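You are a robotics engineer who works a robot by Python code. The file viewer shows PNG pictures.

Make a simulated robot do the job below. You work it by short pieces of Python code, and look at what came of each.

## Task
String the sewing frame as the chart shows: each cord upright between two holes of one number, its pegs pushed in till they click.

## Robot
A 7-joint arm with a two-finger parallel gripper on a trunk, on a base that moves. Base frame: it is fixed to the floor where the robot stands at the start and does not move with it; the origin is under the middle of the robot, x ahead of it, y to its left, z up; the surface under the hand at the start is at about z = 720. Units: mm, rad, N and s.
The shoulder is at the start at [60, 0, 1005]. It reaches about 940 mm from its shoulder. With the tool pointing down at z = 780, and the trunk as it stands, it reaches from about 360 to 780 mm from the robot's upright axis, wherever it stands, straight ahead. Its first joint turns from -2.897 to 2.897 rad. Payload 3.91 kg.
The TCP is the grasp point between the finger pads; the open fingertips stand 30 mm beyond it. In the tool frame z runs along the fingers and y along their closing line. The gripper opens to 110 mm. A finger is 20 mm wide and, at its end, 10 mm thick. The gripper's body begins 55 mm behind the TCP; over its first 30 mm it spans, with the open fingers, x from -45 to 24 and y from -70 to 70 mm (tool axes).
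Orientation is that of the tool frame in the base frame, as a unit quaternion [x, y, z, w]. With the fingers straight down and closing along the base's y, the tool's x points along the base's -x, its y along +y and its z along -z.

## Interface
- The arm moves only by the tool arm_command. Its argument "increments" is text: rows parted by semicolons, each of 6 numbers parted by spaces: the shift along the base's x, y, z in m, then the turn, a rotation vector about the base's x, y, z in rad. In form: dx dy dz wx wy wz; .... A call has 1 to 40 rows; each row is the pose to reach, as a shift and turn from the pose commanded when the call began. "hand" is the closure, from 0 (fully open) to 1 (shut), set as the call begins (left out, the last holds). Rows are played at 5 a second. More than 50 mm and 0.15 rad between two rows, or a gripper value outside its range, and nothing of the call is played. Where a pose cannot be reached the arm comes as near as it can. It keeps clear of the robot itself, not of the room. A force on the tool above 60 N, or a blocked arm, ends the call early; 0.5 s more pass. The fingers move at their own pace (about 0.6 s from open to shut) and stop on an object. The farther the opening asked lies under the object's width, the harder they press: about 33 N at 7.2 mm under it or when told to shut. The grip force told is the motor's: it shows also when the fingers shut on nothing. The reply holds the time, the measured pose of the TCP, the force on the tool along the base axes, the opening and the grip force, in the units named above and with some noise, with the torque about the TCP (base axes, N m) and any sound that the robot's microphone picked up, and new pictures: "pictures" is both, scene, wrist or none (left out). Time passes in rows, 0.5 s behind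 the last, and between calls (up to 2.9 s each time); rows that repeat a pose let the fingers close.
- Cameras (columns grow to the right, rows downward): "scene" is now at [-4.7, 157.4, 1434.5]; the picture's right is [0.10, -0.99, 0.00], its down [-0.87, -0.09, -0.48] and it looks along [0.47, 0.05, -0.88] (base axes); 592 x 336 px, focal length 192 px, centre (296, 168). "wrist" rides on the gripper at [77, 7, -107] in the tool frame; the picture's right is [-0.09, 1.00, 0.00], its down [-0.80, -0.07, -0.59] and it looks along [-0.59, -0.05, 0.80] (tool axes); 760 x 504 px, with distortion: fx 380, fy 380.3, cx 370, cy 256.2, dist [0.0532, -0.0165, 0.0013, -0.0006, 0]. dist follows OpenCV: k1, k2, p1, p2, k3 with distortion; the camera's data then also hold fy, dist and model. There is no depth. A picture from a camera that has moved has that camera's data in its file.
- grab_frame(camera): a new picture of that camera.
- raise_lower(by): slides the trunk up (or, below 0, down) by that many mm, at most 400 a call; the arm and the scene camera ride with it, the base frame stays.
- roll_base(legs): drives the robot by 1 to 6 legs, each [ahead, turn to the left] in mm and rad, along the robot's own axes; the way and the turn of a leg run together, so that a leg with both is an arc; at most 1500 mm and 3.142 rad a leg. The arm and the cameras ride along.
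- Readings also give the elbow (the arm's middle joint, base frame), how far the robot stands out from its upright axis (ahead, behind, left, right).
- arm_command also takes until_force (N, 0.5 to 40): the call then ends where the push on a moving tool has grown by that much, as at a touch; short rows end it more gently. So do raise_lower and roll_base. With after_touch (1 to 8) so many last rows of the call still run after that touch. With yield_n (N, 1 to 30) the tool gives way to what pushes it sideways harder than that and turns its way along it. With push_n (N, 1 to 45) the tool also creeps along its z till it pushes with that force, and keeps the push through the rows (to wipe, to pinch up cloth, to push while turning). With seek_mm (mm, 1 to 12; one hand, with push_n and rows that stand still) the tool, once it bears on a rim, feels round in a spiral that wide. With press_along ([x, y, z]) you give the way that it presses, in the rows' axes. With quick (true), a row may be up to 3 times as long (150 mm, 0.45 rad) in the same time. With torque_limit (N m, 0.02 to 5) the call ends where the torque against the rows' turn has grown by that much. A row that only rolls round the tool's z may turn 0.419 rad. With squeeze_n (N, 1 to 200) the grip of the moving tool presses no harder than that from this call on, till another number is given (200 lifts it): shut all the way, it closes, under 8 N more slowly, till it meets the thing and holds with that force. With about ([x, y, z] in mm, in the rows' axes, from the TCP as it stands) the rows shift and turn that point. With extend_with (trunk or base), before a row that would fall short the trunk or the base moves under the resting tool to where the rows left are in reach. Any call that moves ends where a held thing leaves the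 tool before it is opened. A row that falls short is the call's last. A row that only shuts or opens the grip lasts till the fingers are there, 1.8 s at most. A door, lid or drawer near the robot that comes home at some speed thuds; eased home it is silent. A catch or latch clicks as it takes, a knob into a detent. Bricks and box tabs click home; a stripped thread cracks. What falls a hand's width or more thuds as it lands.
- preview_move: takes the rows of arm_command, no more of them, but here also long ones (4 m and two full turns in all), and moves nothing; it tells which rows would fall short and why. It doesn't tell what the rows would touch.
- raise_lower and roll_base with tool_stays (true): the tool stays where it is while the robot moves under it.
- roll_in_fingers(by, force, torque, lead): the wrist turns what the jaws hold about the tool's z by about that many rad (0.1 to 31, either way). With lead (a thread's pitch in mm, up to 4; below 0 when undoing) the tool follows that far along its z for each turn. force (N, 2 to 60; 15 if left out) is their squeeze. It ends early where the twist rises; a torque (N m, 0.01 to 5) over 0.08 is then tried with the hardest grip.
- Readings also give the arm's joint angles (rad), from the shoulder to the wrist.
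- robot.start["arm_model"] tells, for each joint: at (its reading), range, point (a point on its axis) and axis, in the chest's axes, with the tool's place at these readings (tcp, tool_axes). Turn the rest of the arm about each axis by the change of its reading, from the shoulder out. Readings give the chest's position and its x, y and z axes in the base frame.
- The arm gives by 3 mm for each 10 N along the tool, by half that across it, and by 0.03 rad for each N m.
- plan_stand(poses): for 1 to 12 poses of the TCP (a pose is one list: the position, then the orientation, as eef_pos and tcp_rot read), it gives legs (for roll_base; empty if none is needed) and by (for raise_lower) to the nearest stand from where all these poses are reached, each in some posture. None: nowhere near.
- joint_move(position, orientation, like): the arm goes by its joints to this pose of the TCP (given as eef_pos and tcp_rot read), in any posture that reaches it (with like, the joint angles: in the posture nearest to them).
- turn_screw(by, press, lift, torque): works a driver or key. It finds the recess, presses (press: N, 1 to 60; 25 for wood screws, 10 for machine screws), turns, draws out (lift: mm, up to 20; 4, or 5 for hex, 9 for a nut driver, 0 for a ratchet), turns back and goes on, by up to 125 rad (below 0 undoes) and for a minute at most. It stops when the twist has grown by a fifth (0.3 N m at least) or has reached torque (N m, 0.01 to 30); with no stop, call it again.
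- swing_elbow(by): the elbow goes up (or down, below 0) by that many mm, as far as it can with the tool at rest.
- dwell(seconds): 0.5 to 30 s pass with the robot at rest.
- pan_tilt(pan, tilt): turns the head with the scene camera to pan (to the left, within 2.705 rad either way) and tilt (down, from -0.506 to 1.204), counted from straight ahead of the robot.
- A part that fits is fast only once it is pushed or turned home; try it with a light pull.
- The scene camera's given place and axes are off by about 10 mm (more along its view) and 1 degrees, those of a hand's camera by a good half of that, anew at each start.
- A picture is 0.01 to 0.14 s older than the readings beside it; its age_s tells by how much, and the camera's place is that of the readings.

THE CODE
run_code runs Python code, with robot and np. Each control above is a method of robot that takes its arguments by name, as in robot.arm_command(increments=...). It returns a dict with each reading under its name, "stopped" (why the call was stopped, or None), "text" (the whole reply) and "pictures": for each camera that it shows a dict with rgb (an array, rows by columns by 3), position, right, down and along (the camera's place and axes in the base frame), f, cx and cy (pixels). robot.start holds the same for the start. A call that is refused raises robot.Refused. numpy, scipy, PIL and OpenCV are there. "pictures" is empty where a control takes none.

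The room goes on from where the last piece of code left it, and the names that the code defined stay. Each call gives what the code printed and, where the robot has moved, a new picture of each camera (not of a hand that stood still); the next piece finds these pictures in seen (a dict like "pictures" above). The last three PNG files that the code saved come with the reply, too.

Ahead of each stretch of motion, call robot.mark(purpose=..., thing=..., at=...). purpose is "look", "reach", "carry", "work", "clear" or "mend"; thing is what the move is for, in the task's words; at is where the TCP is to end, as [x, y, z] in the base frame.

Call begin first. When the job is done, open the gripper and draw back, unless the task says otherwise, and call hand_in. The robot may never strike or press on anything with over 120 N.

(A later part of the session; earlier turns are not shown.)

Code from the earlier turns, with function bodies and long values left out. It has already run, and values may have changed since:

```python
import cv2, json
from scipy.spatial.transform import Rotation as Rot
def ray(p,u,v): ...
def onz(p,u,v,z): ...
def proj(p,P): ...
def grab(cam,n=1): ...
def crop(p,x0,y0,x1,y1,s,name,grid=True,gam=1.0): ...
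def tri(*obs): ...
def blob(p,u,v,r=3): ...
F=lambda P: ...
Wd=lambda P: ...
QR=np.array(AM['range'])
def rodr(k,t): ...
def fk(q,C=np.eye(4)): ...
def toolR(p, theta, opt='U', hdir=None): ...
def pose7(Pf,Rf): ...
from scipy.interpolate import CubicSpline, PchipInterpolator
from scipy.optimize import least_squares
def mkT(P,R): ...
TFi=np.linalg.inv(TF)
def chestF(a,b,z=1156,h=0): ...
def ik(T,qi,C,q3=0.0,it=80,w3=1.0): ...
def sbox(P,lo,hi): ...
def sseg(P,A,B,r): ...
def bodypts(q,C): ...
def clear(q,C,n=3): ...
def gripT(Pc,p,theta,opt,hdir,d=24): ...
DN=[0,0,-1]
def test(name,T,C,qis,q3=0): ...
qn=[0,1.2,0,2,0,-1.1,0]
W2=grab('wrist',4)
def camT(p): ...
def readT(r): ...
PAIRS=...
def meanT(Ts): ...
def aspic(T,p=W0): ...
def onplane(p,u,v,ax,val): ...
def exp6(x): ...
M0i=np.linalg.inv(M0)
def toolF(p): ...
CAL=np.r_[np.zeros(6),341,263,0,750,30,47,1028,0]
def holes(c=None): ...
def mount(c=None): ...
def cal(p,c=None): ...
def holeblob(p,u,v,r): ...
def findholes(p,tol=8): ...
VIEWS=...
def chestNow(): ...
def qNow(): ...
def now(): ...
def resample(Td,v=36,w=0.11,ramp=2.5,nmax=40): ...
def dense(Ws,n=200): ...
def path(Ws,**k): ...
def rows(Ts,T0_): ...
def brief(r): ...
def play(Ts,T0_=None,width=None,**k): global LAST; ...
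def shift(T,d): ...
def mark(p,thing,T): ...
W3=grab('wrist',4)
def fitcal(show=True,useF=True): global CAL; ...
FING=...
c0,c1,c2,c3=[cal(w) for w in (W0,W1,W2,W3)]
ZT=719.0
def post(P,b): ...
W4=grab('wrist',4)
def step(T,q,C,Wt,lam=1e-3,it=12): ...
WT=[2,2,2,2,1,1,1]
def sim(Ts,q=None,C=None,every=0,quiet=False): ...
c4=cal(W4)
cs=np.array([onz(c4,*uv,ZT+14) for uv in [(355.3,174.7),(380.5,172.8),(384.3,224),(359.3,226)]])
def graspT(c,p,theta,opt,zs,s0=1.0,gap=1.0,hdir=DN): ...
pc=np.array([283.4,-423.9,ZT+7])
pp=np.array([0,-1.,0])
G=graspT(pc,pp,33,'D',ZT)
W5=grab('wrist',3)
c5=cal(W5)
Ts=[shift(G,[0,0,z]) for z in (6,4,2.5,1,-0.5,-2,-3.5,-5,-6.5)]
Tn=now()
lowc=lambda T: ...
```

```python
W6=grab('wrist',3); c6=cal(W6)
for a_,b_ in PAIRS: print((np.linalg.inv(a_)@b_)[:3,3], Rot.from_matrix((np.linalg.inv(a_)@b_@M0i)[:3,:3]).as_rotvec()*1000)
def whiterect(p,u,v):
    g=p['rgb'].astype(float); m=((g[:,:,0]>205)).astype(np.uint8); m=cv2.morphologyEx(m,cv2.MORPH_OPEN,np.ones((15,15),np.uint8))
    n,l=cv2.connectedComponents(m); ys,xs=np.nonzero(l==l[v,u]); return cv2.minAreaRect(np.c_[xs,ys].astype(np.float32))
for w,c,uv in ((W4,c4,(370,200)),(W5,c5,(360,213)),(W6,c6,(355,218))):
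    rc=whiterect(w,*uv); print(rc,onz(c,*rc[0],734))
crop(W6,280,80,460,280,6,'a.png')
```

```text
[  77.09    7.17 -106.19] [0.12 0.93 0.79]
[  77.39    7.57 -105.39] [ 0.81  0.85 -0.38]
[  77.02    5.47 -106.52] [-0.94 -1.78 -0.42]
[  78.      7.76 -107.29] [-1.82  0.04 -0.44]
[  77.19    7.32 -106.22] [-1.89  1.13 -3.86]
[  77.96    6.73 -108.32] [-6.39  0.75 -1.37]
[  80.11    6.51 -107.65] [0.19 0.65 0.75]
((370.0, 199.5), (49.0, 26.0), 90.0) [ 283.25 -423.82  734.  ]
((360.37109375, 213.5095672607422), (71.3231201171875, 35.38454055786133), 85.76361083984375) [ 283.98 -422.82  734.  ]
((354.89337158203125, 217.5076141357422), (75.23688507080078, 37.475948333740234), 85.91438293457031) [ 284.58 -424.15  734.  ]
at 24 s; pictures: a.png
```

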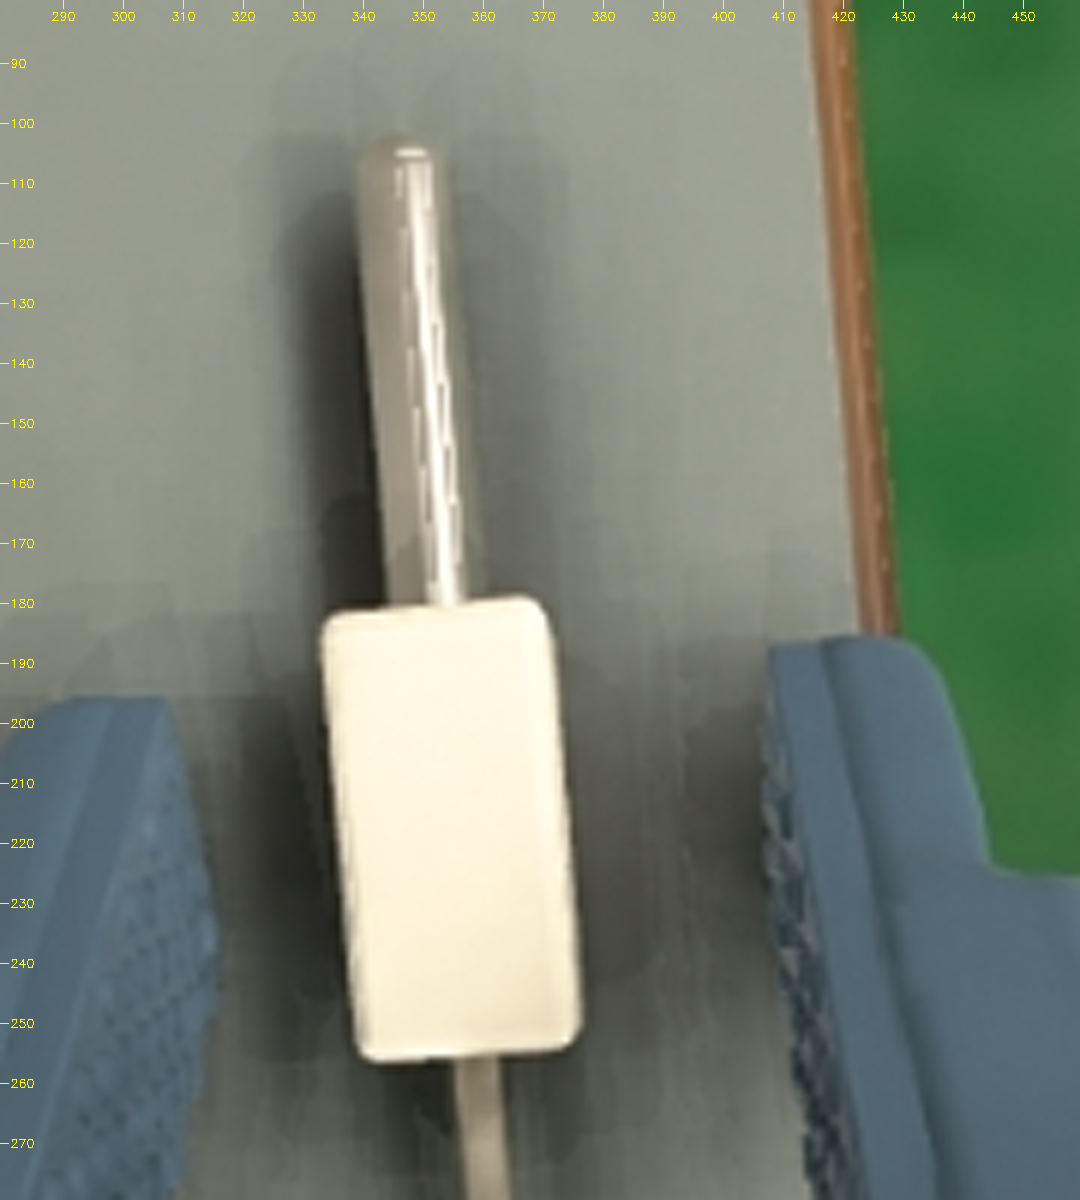

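```python
ZT=720.0
Tn=now(); play([shift(Tn,[0.6,0,0.2])]*2,Tn,width=0)
W7=grab('wrist',3); print(whiterect(W7,358,218)); crop(W7,280,80,460,280,6,'a.png')
```

```text
t 24.6 pos [ 284.2 -409.1  751.3] F [-0.7 -0.2  1.1] M [0.03 0.01 0.01] w 13.0 33.2 q [ 0.22  1.34 -0.53  1.6  -0.58  0.05 -1.29] elb [ 227.  -99. 1210.] cz 1154.1 | None ["joints allow a turn about the tool's z of: [6.109, -2.443]"]
((357.5, 201.5), (39.0, 33.0), 90.0)
at 25 s; pictures: scene, wrist, a.png
```

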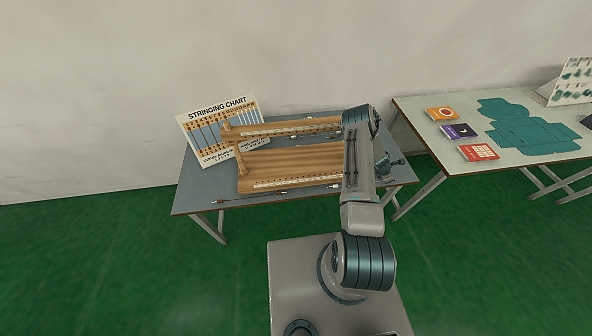

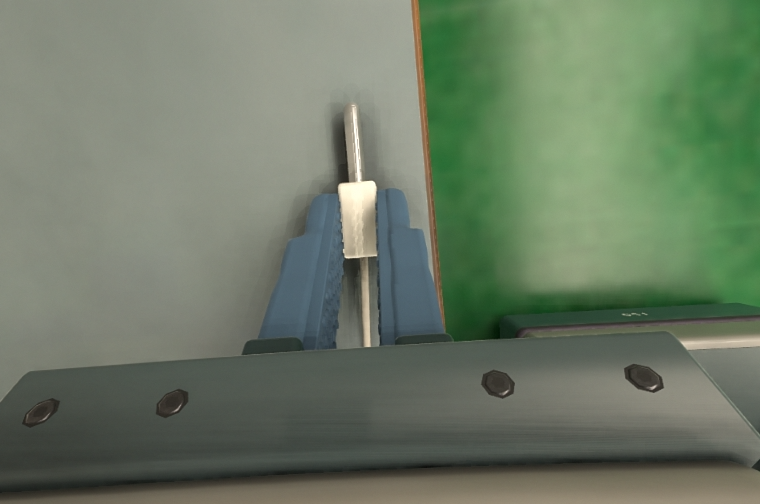

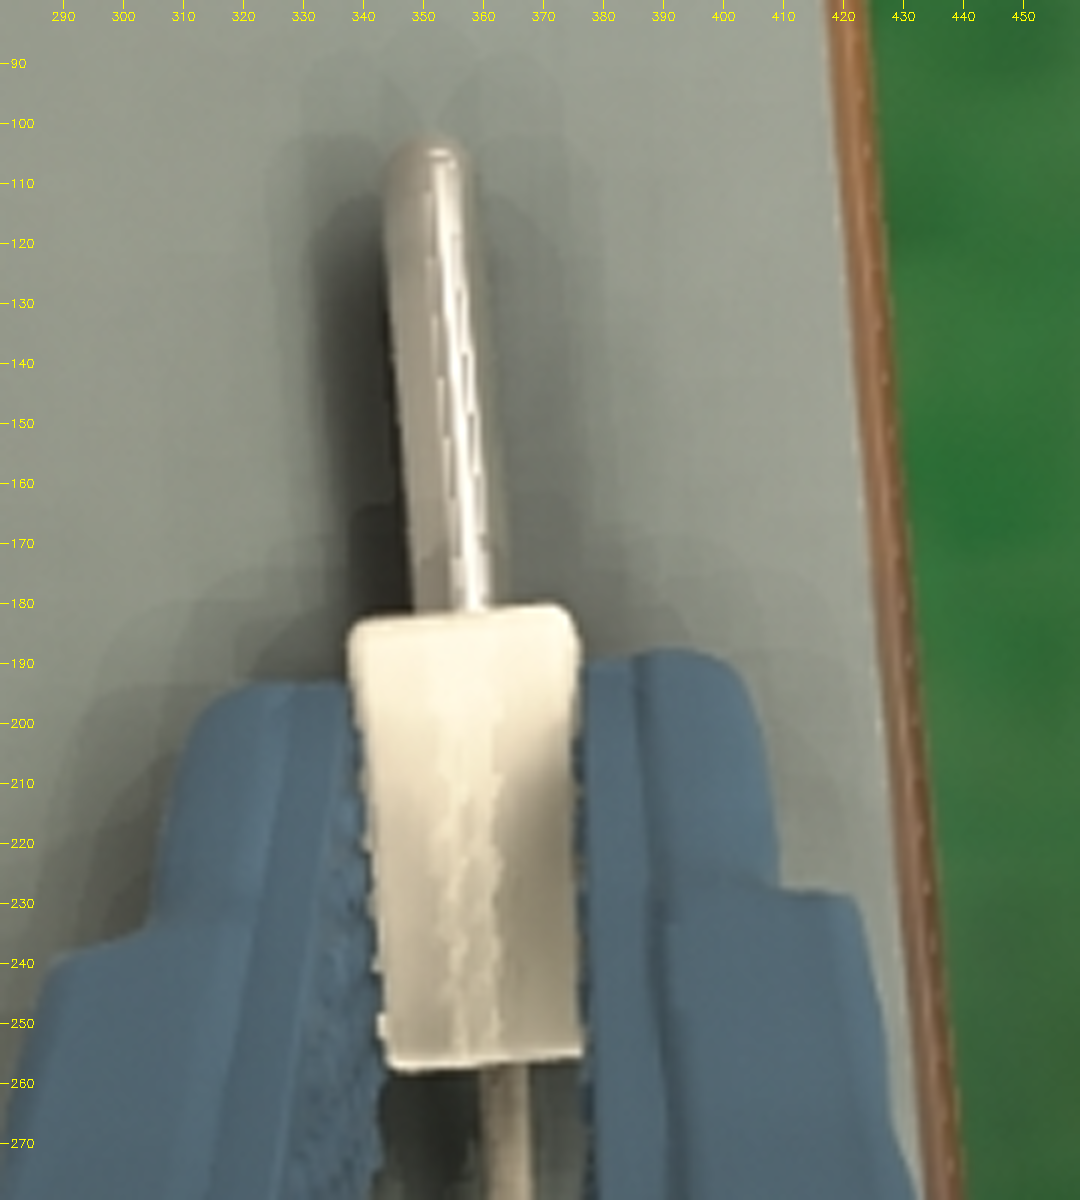

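```python
def pegT(c,p,h):
    p=np.array(p,float);p/=np.linalg.norm(p); h=np.array(h,float);h=h-p*(h@p);h/=np.linalg.norm(h); return mkT(c,np.stack([p,np.cross(h,p),h],1))   # x: pin, z: way the hand comes in
c7=cal(W7); T7=toolF(W7); cen=onz(c7,359.3,218.8,ZT+14)-[0,0,7]; tip=onz(c7,350.3,102.3,ZT+7); print(cen,tip,np.linalg.norm(tip-cen))
PEG=np.linalg.inv(T7)@pegT(cen,tip-cen,DN); print(PEG)
def pp_(psi,phi):
    u=np.array([np.cos(np.radians(psi)),np.sin(np.radians(psi)),0]);f=np.radians(phi);Z=np.array([0,0,1.]); return np.cos(f)*u-np.sin(f)*Z,-np.sin(f)*u-np.cos(f)*Z
def at(P,psi,phi,s=0):   # tool pose that puts the peg's point s (along the pin, from the block's centre) at P
    p,h=pp_(psi,phi); return pegT(np.array(P,float)-s*p,p,h)@np.linalg.inv(PEG)
Tn=now(); Hs=holes(); print(Hs[11],Hs[27])
up=[Tn,shift(Tn,[0,4,30]),at([280,-350,880],-110,5,-14),at([280,-275,1010],-140,15,-14),at([300,-258,1120],-170,25,-14),at([345,-255,1135],-180,25,-14)]
TsU=path(up,v=32); q=sim(TsU,every=4)
lay=[up[-1],at([368,-238,1085],-180,28,-14),at([345,-180,1040],-180,38,-14),at([322,-120,985],-180,55,-14),at([315,-68,905],-180,80,-14),at(Hs[11]+[-8,0,30],-180,90,44)]
TsL=path(lay,v=28); q=sim(TsL,q,every=3)
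```

```text
[ 283.2 -424.1  727. ] [ 283.41 -467.53  727.  ] 43.433145154209356
[[ 0.84  0.01 -0.55 -1.7 ]
 [-0.01  1.    0.    0.25]
 [ 0.55  0.    0.84 27.39]
 [ 0.    0.    0.    1.  ]]
[341.   -51.15 768.55] [ 389.07  -50.45 1042.92]
0 [ 283. -410.  754.] [ 0.22  1.33 -0.53  1.6  -0.59  0.06 -1.3 ]
4 [ 281. -377.  858.] [ 0.24  1.03 -0.43  1.75 -0.54  0.29 -1.33]
8 [ 277. -315.  965.] [ 0.23  0.76 -0.35  1.78 -0.28  0.69 -1.26]
12 [ 276. -273. 1062.] [ 0.22  0.57 -0.36  1.74 -0.06  0.98 -1.07]
16 [ 291. -260. 1143.] [ 0.22  0.47 -0.4   1.63  0.09  1.18 -0.78]
rows 20 end q [ 0.21  0.56 -0.4   1.45  0.14  1.3  -0.6 ] max dq 0.11 err 0.0 lim 0.71 ['wrist-bar 13@6', 'hand-bar 14@9', 'wrist-postR 19@7', 'fore-bar 20@6', 'hand-postR 25@7']
0 [ 336. -255. 1154.] [ 0.21  0.56 -0.4   1.45  0.14  1.29 -0.6 ]
3 [ 354. -229. 1094.] [ 0.17  0.59 -0.37  1.57  0.2   1.08 -0.58]
6 [ 324. -167. 1047.] [ 0.12  0.46 -0.31  1.95  0.32  0.65 -0.63]
9 [ 300. -113.  988.] [ 0.62  0.46  0.34  2.3   1.05 -0.01 -1.39]
12 [292. -74. 922.] [ 1.16  1.1   0.98  2.49  0.38 -0.86 -1.18]
15 [308. -52. 859.] [ 1.09  1.42  0.82  2.41 -0.08 -1.14 -1.11]
rows 17 end q [ 1.09  1.44  0.81  2.41 -0.09 -1.15 -1.11] max dq 0.64 err 0.0 lim 0.07 ['hand-postR 27@4', 'hand-bar 43@6', 'flange-postR 55@4', 'flange-bar 70@6', 'hand-board 112@16']
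at 25 s; pictures: none, as the robot has not moved
```

```python
up=[Tn,shift(Tn,[-1,4,30]),at([274,-350,880],-92,14,-14),at([270,-275,1010],-115,28,-14),at([280,-250,1125],-160,30,-14),at([345,-255,1145],-180,28,-14)]
TsU=path(up,v=30); q=sim(TsU)
mark('carry','front white cord to hole 12',at(Hs[11],-180,90,14))
play(TsU,Tn)
W8=grab('wrist',1); S8=grab('scene',1); crop(S8,260,60,420,210,7,'a.png')
```

```text
rows 24 end q [ 0.43  0.49 -0.08  1.48 -0.    1.25 -0.49] max dq 0.12 err 0.0 lim 0.7 ['hand-bar 38@9', 'hand-postR 41@7', 'fore-postR 44@0', 'wrist-postR 47@3', 'wrist-bar 48@4']
t 29.8 pos [ 334.2 -253.2 1166.9] F [0.2 0.1 0.8] M [-0.01 -0.    0.02] w 13.0 32.6 q [ 0.46  0.49 -0.02  1.48 -0.04  1.24 -0.47] elb [  53.  -99. 1476.] cz 1153.9 | None ["joints allow a turn about the tool's z of: [4.189, -3.316]"]
at 31 s; pictures: scene, wrist, a.png
```

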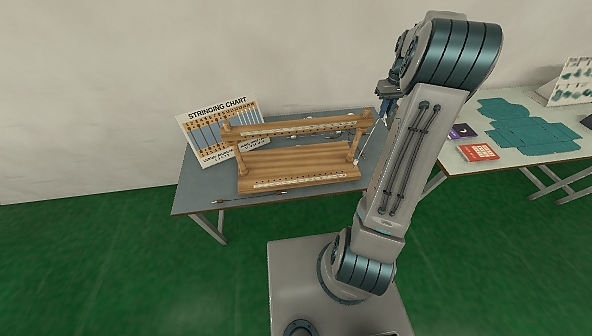

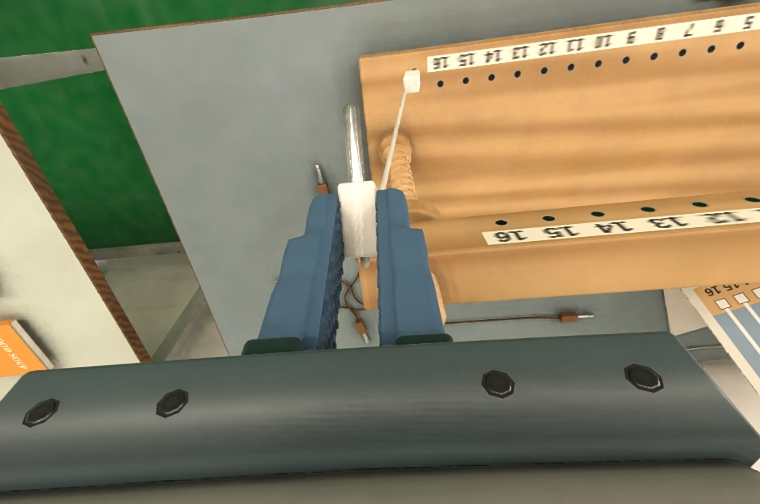

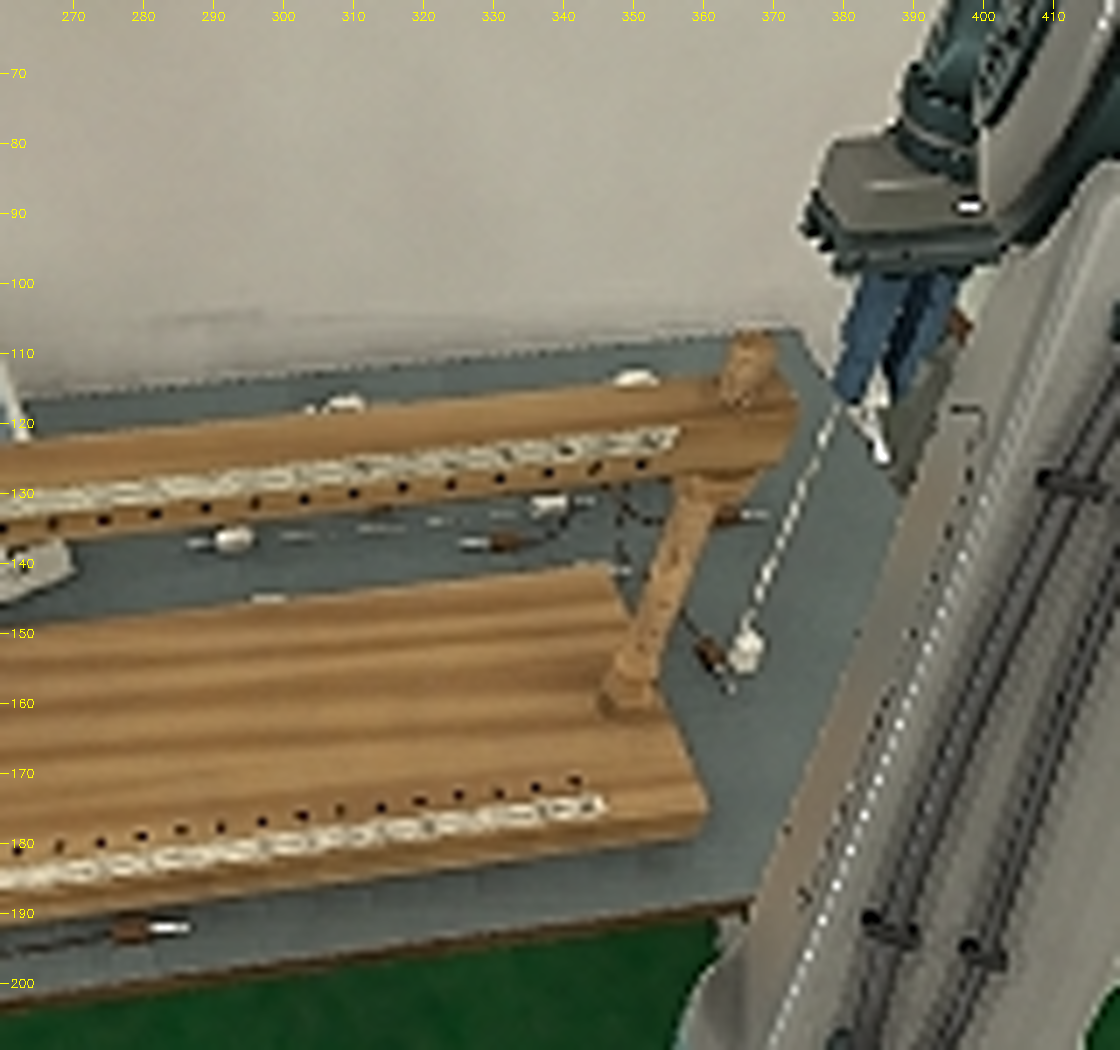

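```python
out=[]
for i in range(4):
    r=robot.grab_frame(camera='wrist'); w=r['pictures']['wrist']; out.append(w['rgb'][40:300,320:450]); print(w['position'],w['age_s'])
crop(np.hstack([W8['rgb'][40:300,320:450]]+out),0,0,650,260,2.4,'a.png',grid=False)
W8=grab('wrist',3); S8=grab('scene',3); crop(W8,300,40,480,340,4,'b.png')
o=findholes(W8); print([i for i,_ in o]); VIEWS.append((W8,o)); fitcal()
def scF(p):
    T=TFi@camT(p); return dict(position=T[:3,3],right=T[:3,0],down=T[:3,1],along=T[:3,2],f=p['f'],cx=p['cx'],cy=p['cy'],rgb=p['rgb'])
print(tri((cal(W8),412,81),(scF(S8),366,152.7)), (now()@PEG@np.array([-14,0,0,1])))
```

```text
[ 350.5  -96.9 1279. ] 0.087
[ 350.5  -96.9 1279. ] 0.091
[ 350.5  -96.9 1279. ] 0.072
[ 350.5  -96.9 1279. ] 0.064
[4, 5, 6, 7, 8, 9, 10, 11, 12, 13, 14, 15]
mount [ 2.63 -3.05  9.89] [-4.24  7.89 -1.34] frame [337.34 278.18] 0.0236 [ 771.77   29.87   47.12 1042.54   -0.21]
sd [0.49 0.41 1.   0.   0.   0.   0.5  0.65 0.   1.34 0.07 0.58 1.39 0.29]
fing [ 1.26  1.69  0.75  0.54 -0.22 -0.25 -1.02 -1.4  -1.23  1.16  2.68  0.9   1.22  0.02]
1 [-0.05  1.12] [0. 0.]
3 [ 0.48 -0.05] [0.14 0.08]
19 [ 0.18 -0.02] [0.27 0.56]
6 [-0.08 -0.05] [0.23 0.65]
12 [-0.4  -0.17] [0.08 0.12]
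(array([ 301.11, -228.43,  964.06]), [13.6, 13.6]) [ 346.58 -253.77 1145.33    1.  ]
at 41 s; pictures: a.png, b.png
```

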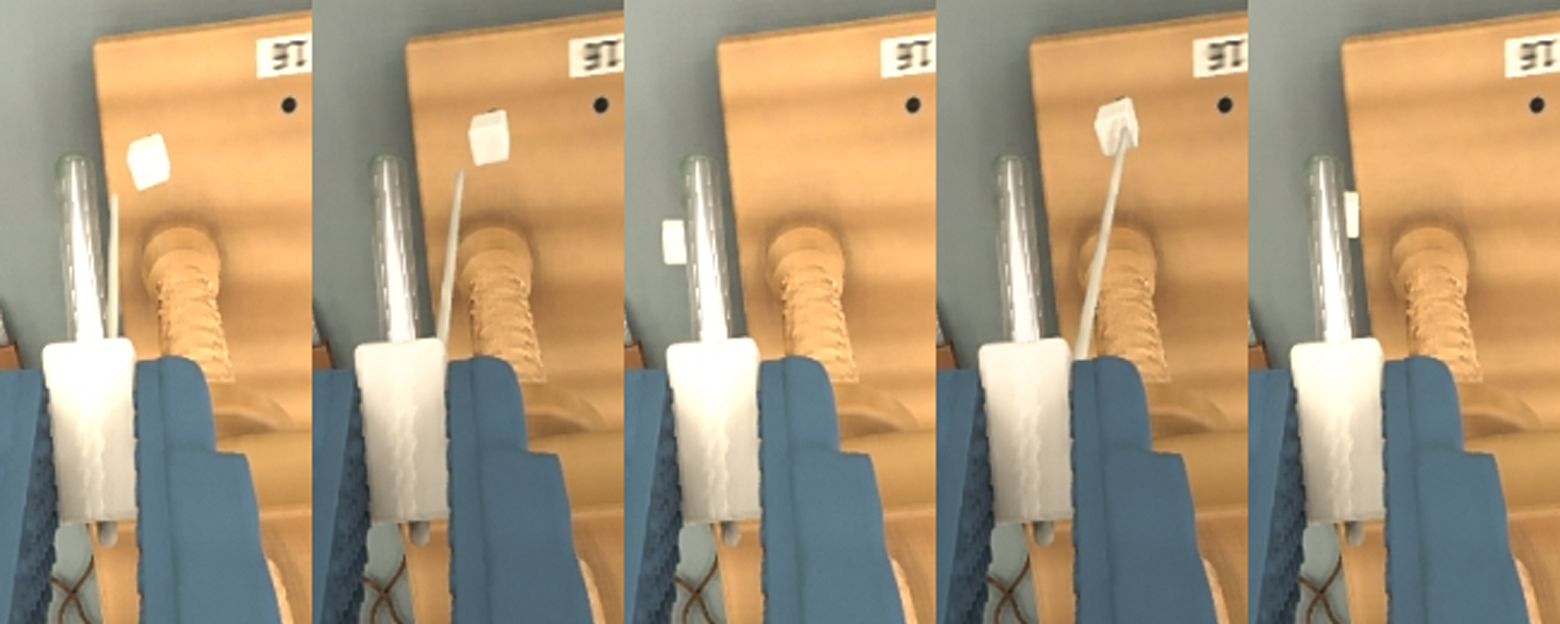

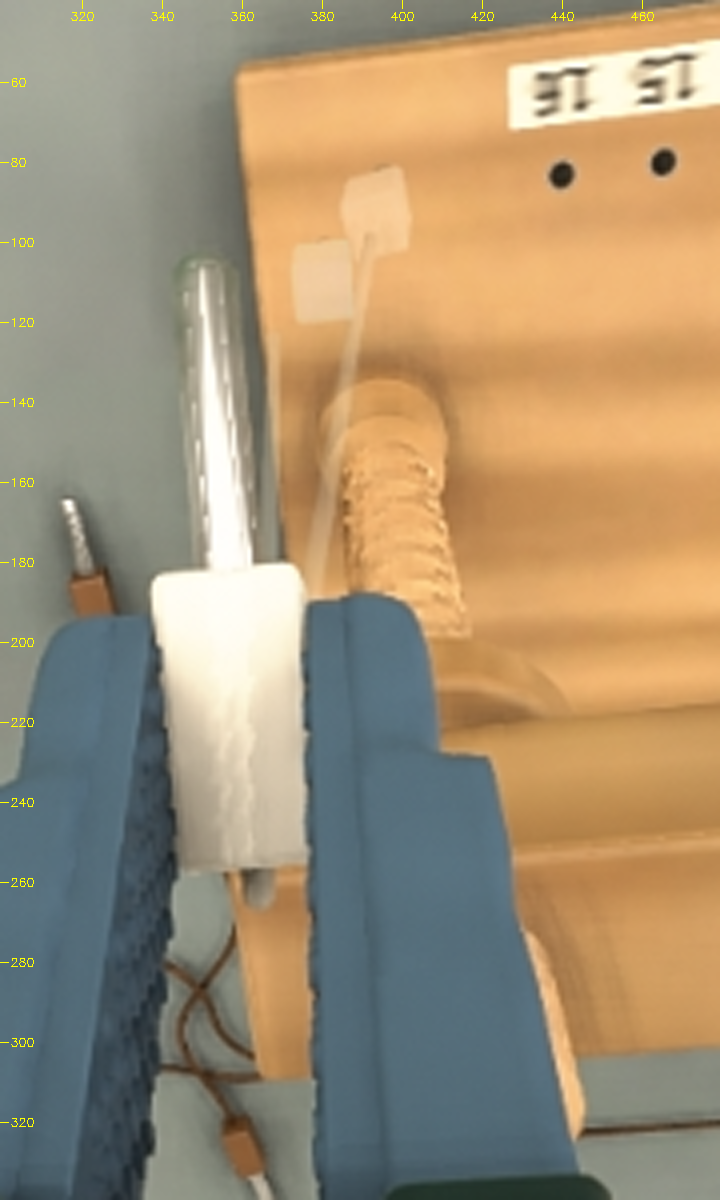

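```python
def swingpic(n=8,box=(320,40,450,200),name='a.png'):
    ims=[robot.grab_frame(camera='wrist')['pictures']['wrist']['rgb'][box[1]:box[3],box[0]:box[2]] for i in range(n)]
    im=np.hstack(ims); crop(im,0,0,im.shape[1],im.shape[0],1.5,name,grid=False)
r=robot.dwell(seconds=8); print(r['clock'],r['ft_force']); swingpic()
```

```text
52.0 [0.2, -0.1, -0.1]
at 52 s; pictures: scene, wrist, a.png
```

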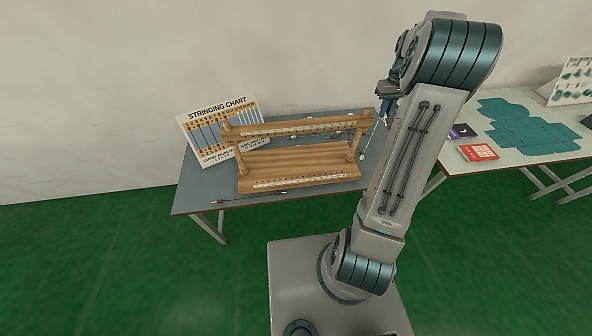

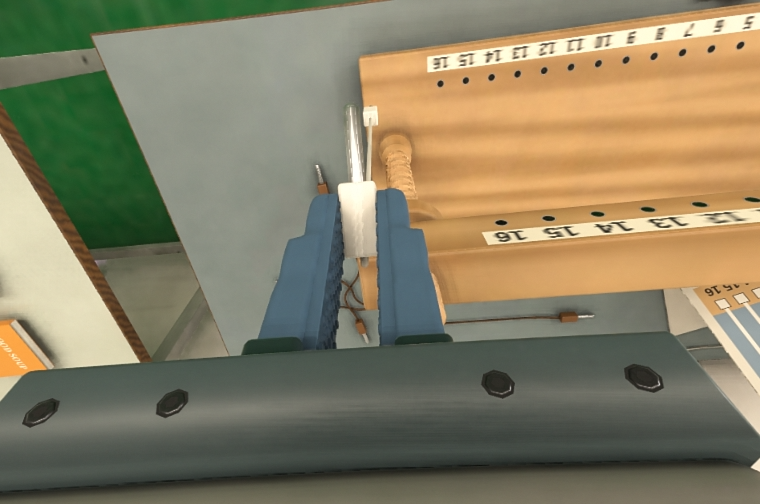

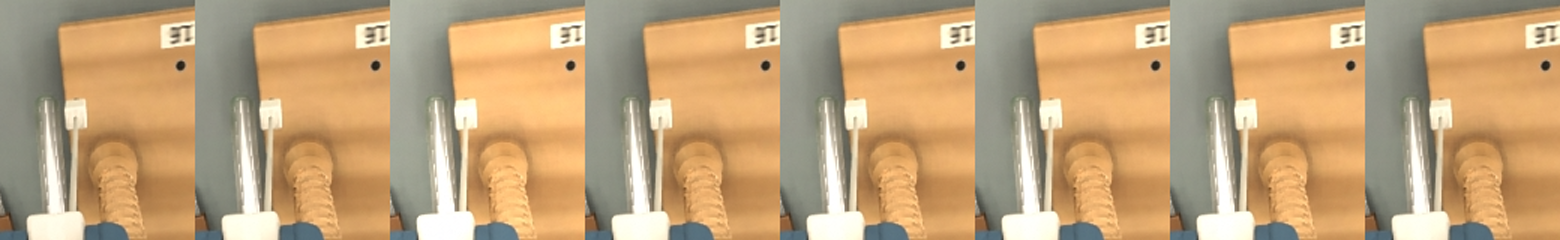

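```python
def viewJ(p,idx,c=None):
    Hs=holes(c)[idx]; T=toolF(p); M=mount(c); base=proj(aspic(T@M),Hs).ravel(); J=[]
    for k,s in enumerate([0.6]*3+[0.0015]*3):
        x=np.zeros(6);x[k]=s; J.append(proj(aspic(T@exp6(x)@M),Hs).ravel()-base)
    return np.array(J).T
def fitcal(show=True):
    global CAL
    Wh=[]
    for p,obs in VIEWS:
        J=viewJ(p,[i for i,_ in obs]); Wh.append(np.linalg.inv(np.linalg.cholesky(J@J.T+0.25**2*np.eye(len(J)))))
    Tv=[toolF(p) for p,_ in VIEWS]
    def res(c):
        r=[c[:3]/6,c[3:6]/0.01,[(c[10]-30)/0.03,c[13]/0.2]]; M=mount(c)
        r.append(((proj(aspic(M),[f[0] for f in FING])-[f[1] for f in FING])/2).ravel()); Hs=holes(c)
        for (p,obs),w,T in zip(VIEWS,Wh,Tv): r.append(w@(proj(aspic(T@M),Hs[[i for i,_ in obs]])-[b for _,b in obs]).ravel())
        return np.concatenate(r)
    s=least_squares(res,CAL,loss='soft_l1',f_scale=2,x_scale=np.r_[1,1,1,.003,.003,.003,1,1,.003,1,.1,1,1,1]); CAL=s.x
    if show:
        print('mount',CAL[:3],CAL[3:6]*1000,'frame',CAL[6:8],round(CAL[8],4),CAL[9:],'rms',np.sqrt(np.mean(s.fun**2)).round(2))
        for p,obs in VIEWS[-3:]:
            e=proj(cal(p),holes()[[i for i,_ in obs]])-[b for _,b in obs]; print(len(obs),e.mean(0),e.std(0))
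W9=grab('wrist',3); crop(W9,400,20,760,270,4,'a.png'); o=findholes(W9,10); print([i for i,_ in o]); print(proj(cal(W9),holes()[26:]))
ex=[(31,holeblob(W9,501,222.5,9)),(30,holeblob(W9,549,218,9)),(29,holeblob(W9,597,214,9)),(28,holeblob(W9,648,209,10)),(27,holeblob(W9,699,204,10))]; print(ex)
VIEWS[-1]=(W9,[x for x in o if x[0]<16]+[x for x in ex if x[1]]); fitcal()
print(onz(cal(W9),370,116,876), now()@PEG@np.array([-14,0,0,1]))
```

```text
[4, 5, 6, 7, 8, 9, 10, 11, 12, 13, 14, 15]
[[749.99 197.71]
 [697.45 202.6 ]
 [646.09 207.41]
 [596.11 212.11]
 [547.54 216.68]
 [500.32 221.12]]
[(31, (np.float64(500.78320638328137), np.float64(222.23848073764663))), (30, (np.float64(548.2748012153339), np.float64(218.00124765660348))), (29, (np.float64(597.1768008100125), np.float64(213.60429809898693))), (28, None), (27, None)]
mount [ 3.76 -2.54  9.37] [-2.79  2.02  3.73] frame [339.04 278.84] 0.0166 [ 768.49   30.     47.79 1043.08   -0.12] rms 0.48
19 [0.81 0.03] [0.07 0.26]
6 [-0.06  0.47] [0.1  0.09]
15 [-0.96 -0.54] [0.1  0.14]
[ 350.53 -254.07  876.  ] [ 346.58 -253.77 1145.33    1.  ]
at 52 s; pictures: a.png
```

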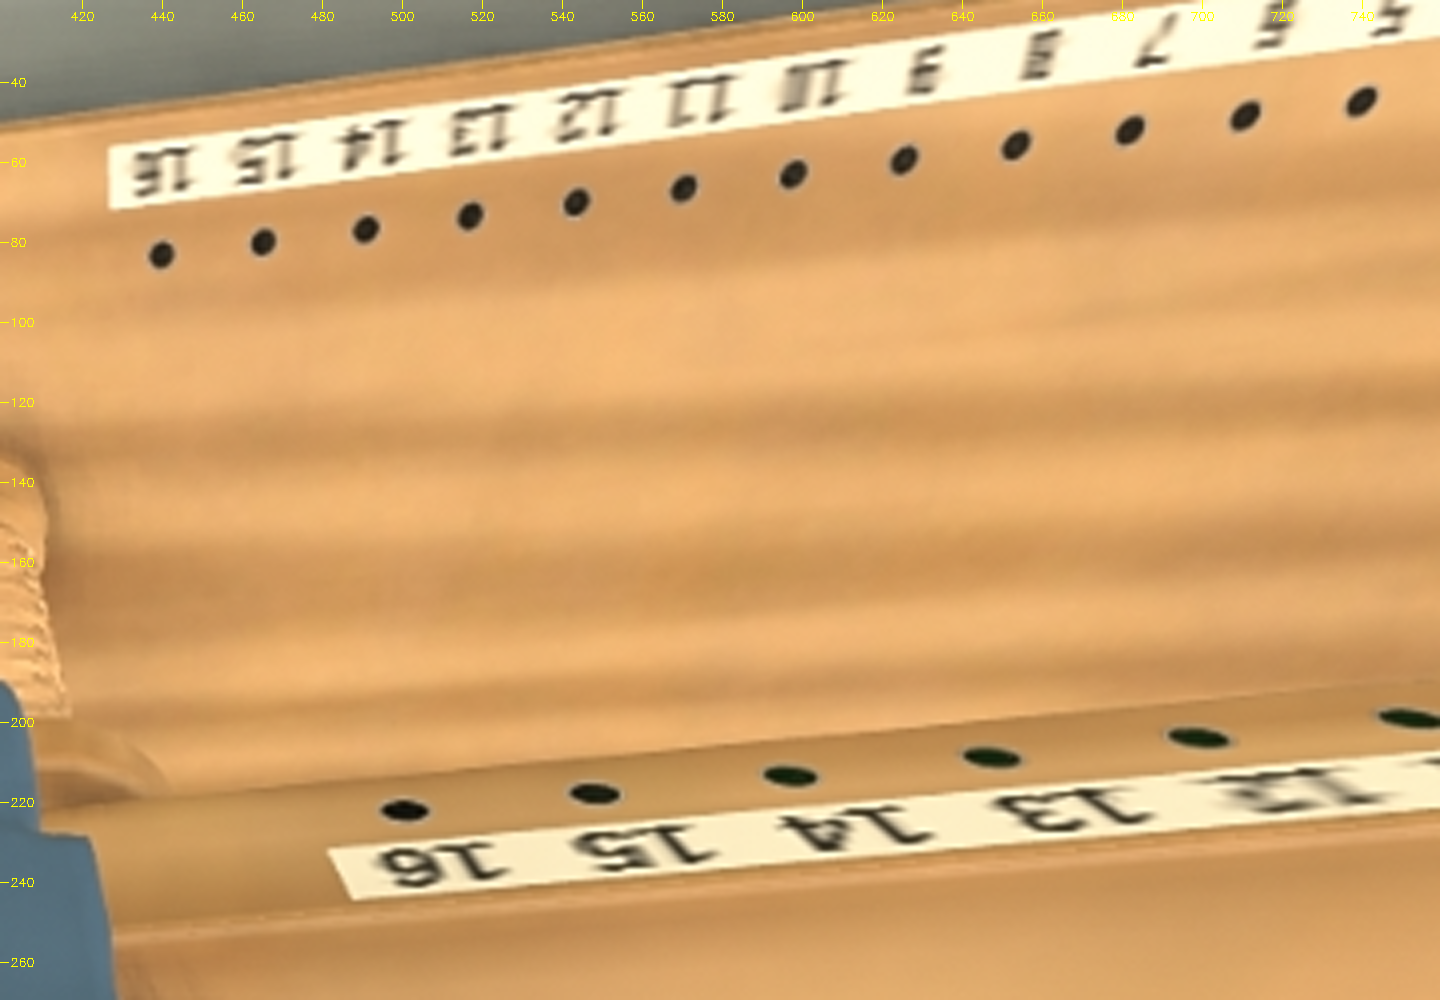

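```python
def findholes(p,tol=10):
    q=cal(p); Hs=holes(); uv=proj(q,Hs); g=p['rgb'].astype(float)[:,:,0]; out=[]
    bg=cv2.medianBlur(p['rgb'][:,:,0].copy(),61).astype(float)
    n,l,st,ce=cv2.connectedComponentsWithStats(((g<0.42*bg)&(bg>80)).astype(np.uint8))
    for i,(P,(u,v)) in enumerate(zip(Hs,uv)):
        D=P-q['position']; d=D@q['along']
        if d<30 or np.linalg.norm(D)>1.75*d or not(8<u<752 and 5<v<345) or n<2: continue
        if (i>=16 and D[0]<15) or (i<16 and D[2]>-8): continue
        k=1+np.argmin(np.hypot(ce[1:,0]-u,ce[1:,1]-v))
        if np.hypot(*(ce[k]-[u,v]))>tol: continue
        t=np.linspace(0,2*np.pi,24,endpoint=False); ring=P+3.6*(np.c_[np.cos(t),np.sin(t),0*t] if i<16 else np.c_[0*t,np.cos(t),np.sin(t)]); rp=proj(q,ring); A=cv2.contourArea(rp.astype(np.float32))
        x,y,w,h,ar=st[k]
        if not(0.55*A<ar<1.35*A) or x<2 or y<2 or x+w>758 or abs(w-np.ptp(rp[:,0]))>0.2*w+2: continue
        m=cv2.dilate((l==k).astype(np.uint8),np.ones((3,3),np.uint8))>0; m2=(cv2.dilate(m.astype(np.uint8),np.ones((5,5),np.uint8))>0)&~m
        b=np.median(g[m2]); lo_=np.percentile(g[l==k],30)
        if np.percentile(g[m2],5)<0.7*b: continue
        wt=np.clip((0.8*b-g[m])/(0.8*b-lo_-0.1*b),0,1); ys,xs=np.nonzero(m)
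        out.append((i,((wt*xs).sum()/wt.sum(),(wt*ys).sum()/wt.sum())))
    return out
print([i for i,_ in findholes(W9)],[i for i,_ in findholes(W2)],[i for i,_ in findholes(W3)])
def jdense(T_s,q_s,via,T_g,qguess,C,ref=np.zeros(3),n=120,sched=None,iters=4):
    """ref (tool frame point) follows a spline through via; the wrist joints go straight from start to goal"""
    rp=lambda T:T[:3,:3]@ref+T[:3,3]
    P=np.array([rp(T_s)]+[np.array(v,float) for v in via]+[rp(T_g)]); s=np.r_[0,np.cumsum(np.linalg.norm(np.diff(P,axis=0),axis=1))]; t=np.linspace(0,1,n); Pp=PchipInterpolator(s/s[-1],P)(t)
    q_s,_=step(T_s,np.array(q_s,float),C,WT); q3=np.full(n,q_s[2]); gq=t if sched is None else PchipInterpolator(*sched)(t)
    for it in range(iters):
        qg,e=ik(T_g,qguess,C,q3[-1]); q=q_s.copy(); Td=[]; Q=[]
        for i in range(n):
            qp=q.copy(); q[4:]=q_s[4:]+(qg[4:]-q_s[4:])*gq[i]; q[2]=q3[i]
            for k in range(6):
                T,p,ax=fk(q,C); x=rp(T); J=np.cross(ax,x-p).T[:,[0,1,3]]; q[[0,1,3]]+=np.linalg.solve(J.T@J+np.eye(3)*10,J.T@(Pp[i]-x))
            Td.append(fk(q,C)[0]); Q.append(q.copy())
        # elbow drift that a least-motion follower would add
        drift=np.zeros(n)
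        for i in range(1,n):
            T,p,ax=fk(Q[i],C); J=np.r_[np.cross(ax,T[:3,3]-p).T/300,ax.T]; N=np.linalg.svd(J)[2][-1]; dq=Q[i]-Q[i-1]; Wd_=np.array(WT,float)
            drift[i]=drift[i-1]-N[2]*(N*Wd_@dq)/(N*Wd_@N)
        if it<iters-1: q3=q3+drift
    Td[0]=T_s; Td[-1]=T_g; return Td
Tn=now(); Hs=holes(); C=chestNow(); HY=np.degrees(CAL[8])
first=[Tn,at([358,-232,1100],-180,28,-14),at([354,-210,1072],-180,29,-14),at([340,-170,1040],-180,36,-14)]
D1=dense(first,80); q1=sim(D1,quiet=True); Hov=at(Hs[11]+[0,0,20],-180+HY,90,44)
ref=(PEG@np.array([-14,0,0,1]))[:3]
D2=jdense(D1[-1],q1,[[320,-115,985],[318,-66,905]],Hov,qn,C,ref)
TsL=resample(D1+D2[1:],v=22,w=0.1,ramp=5); sim(TsL,every=2); print(robot.preview_move(increments=rows(TsL,Tn))['text'])
```

```text
[4, 5, 6, 7, 8, 9, 10, 11, 12, 13, 14, 15, 27, 28, 29, 30, 31] [0, 1, 2, 3, 4, 5, 6, 7, 8, 9, 10, 11, 12, 13, 14, 15, 19, 20, 21, 22, 23, 27, 28, 29, 30, 31] [10, 11, 12, 13, 14, 15]
0 [ 335. -254. 1166.] [ 0.46  0.49 -0.02  1.48 -0.03  1.25 -0.47]
2 [ 340. -250. 1154.] [ 0.45  0.51 -0.02  1.49 -0.03  1.23 -0.45]
4 [ 346. -235. 1125.] [ 0.43  0.54 -0.01  1.53 -0.03  1.16 -0.42]
6 [ 342. -208. 1091.] [ 0.4   0.53  0.    1.65 -0.03  1.03 -0.38]
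8 [ 329. -177. 1063.] [ 0.38  0.48  0.02  1.83 -0.    0.82 -0.36]
10 [ 312. -146. 1036.] [ 0.35  0.41  0.04  2.06 -0.02  0.49 -0.33]
12 [ 301. -119. 1004.] [ 0.3   0.41  0.04  2.25 -0.05  0.14 -0.3 ]
14 [298. -94. 968.] [ 0.29  0.49  0.06  2.37 -0.06 -0.22 -0.3 ]
16 [296. -74. 929.] [ 0.31  0.63  0.11  2.44 -0.1  -0.56 -0.26]
18 [299. -60. 888.] [ 0.33  0.83  0.12  2.45 -0.14 -0.92 -0.23]
20 [312. -54. 857.] [ 0.33  1.01  0.13  2.4  -0.17 -1.16 -0.2 ]
22 [317. -52. 847.] [ 0.34  1.07  0.13  2.37 -0.18 -1.25 -0.19]
rows 24 end q [ 0.34  1.08  0.13  2.37 -0.18 -1.25 -0.19] max dq 0.18 err 0.0 lim 0.11 ['hand-postR 28@7', 'hand-bar 45@9', 'flange-postR 59@7', 'flange-bar 73@8', 'hand-board 99@22']
every row is in reach
at 52 s; pictures: scene, wrist
```

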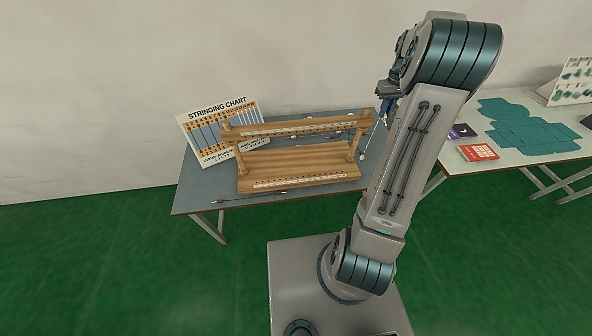

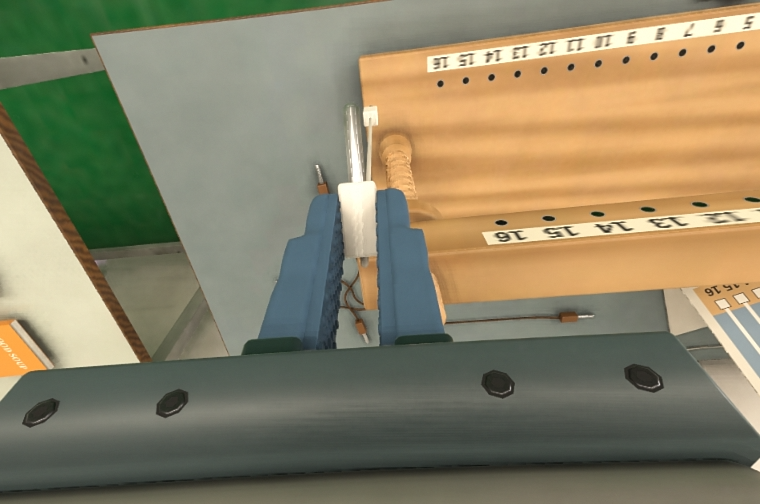

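```python
play(TsL,Tn)
W10=grab('wrist',3); S10=grab('scene',4); crop(S10,260,110,400,210,9,'a.png'); crop(W10,130,0,600,290,3,'b.png')
print(findholes(W10),proj(cal(W10),holes()[9:14]))
```

```text
t 57.1 pos [316.  -51.6 846.2] F [-0.5 -0.4 -0.6] M [0.   0.01 0.02] w 13.0 32.9 q [ 0.4   1.09  0.2   2.37 -0.18 -1.25 -0.26] elb [ 192. -135. 1297.] cz 1154.2 | None ["joints allow a turn about the tool's z of: [4.887, -4.538]"]
[] [[512.74  29.27]
 [428.87  40.36]
 [347.85  50.4 ]
 [268.74  59.49]
 [190.69  67.83]]
at 57 s; pictures: scene, wrist, a.png, b.png
```

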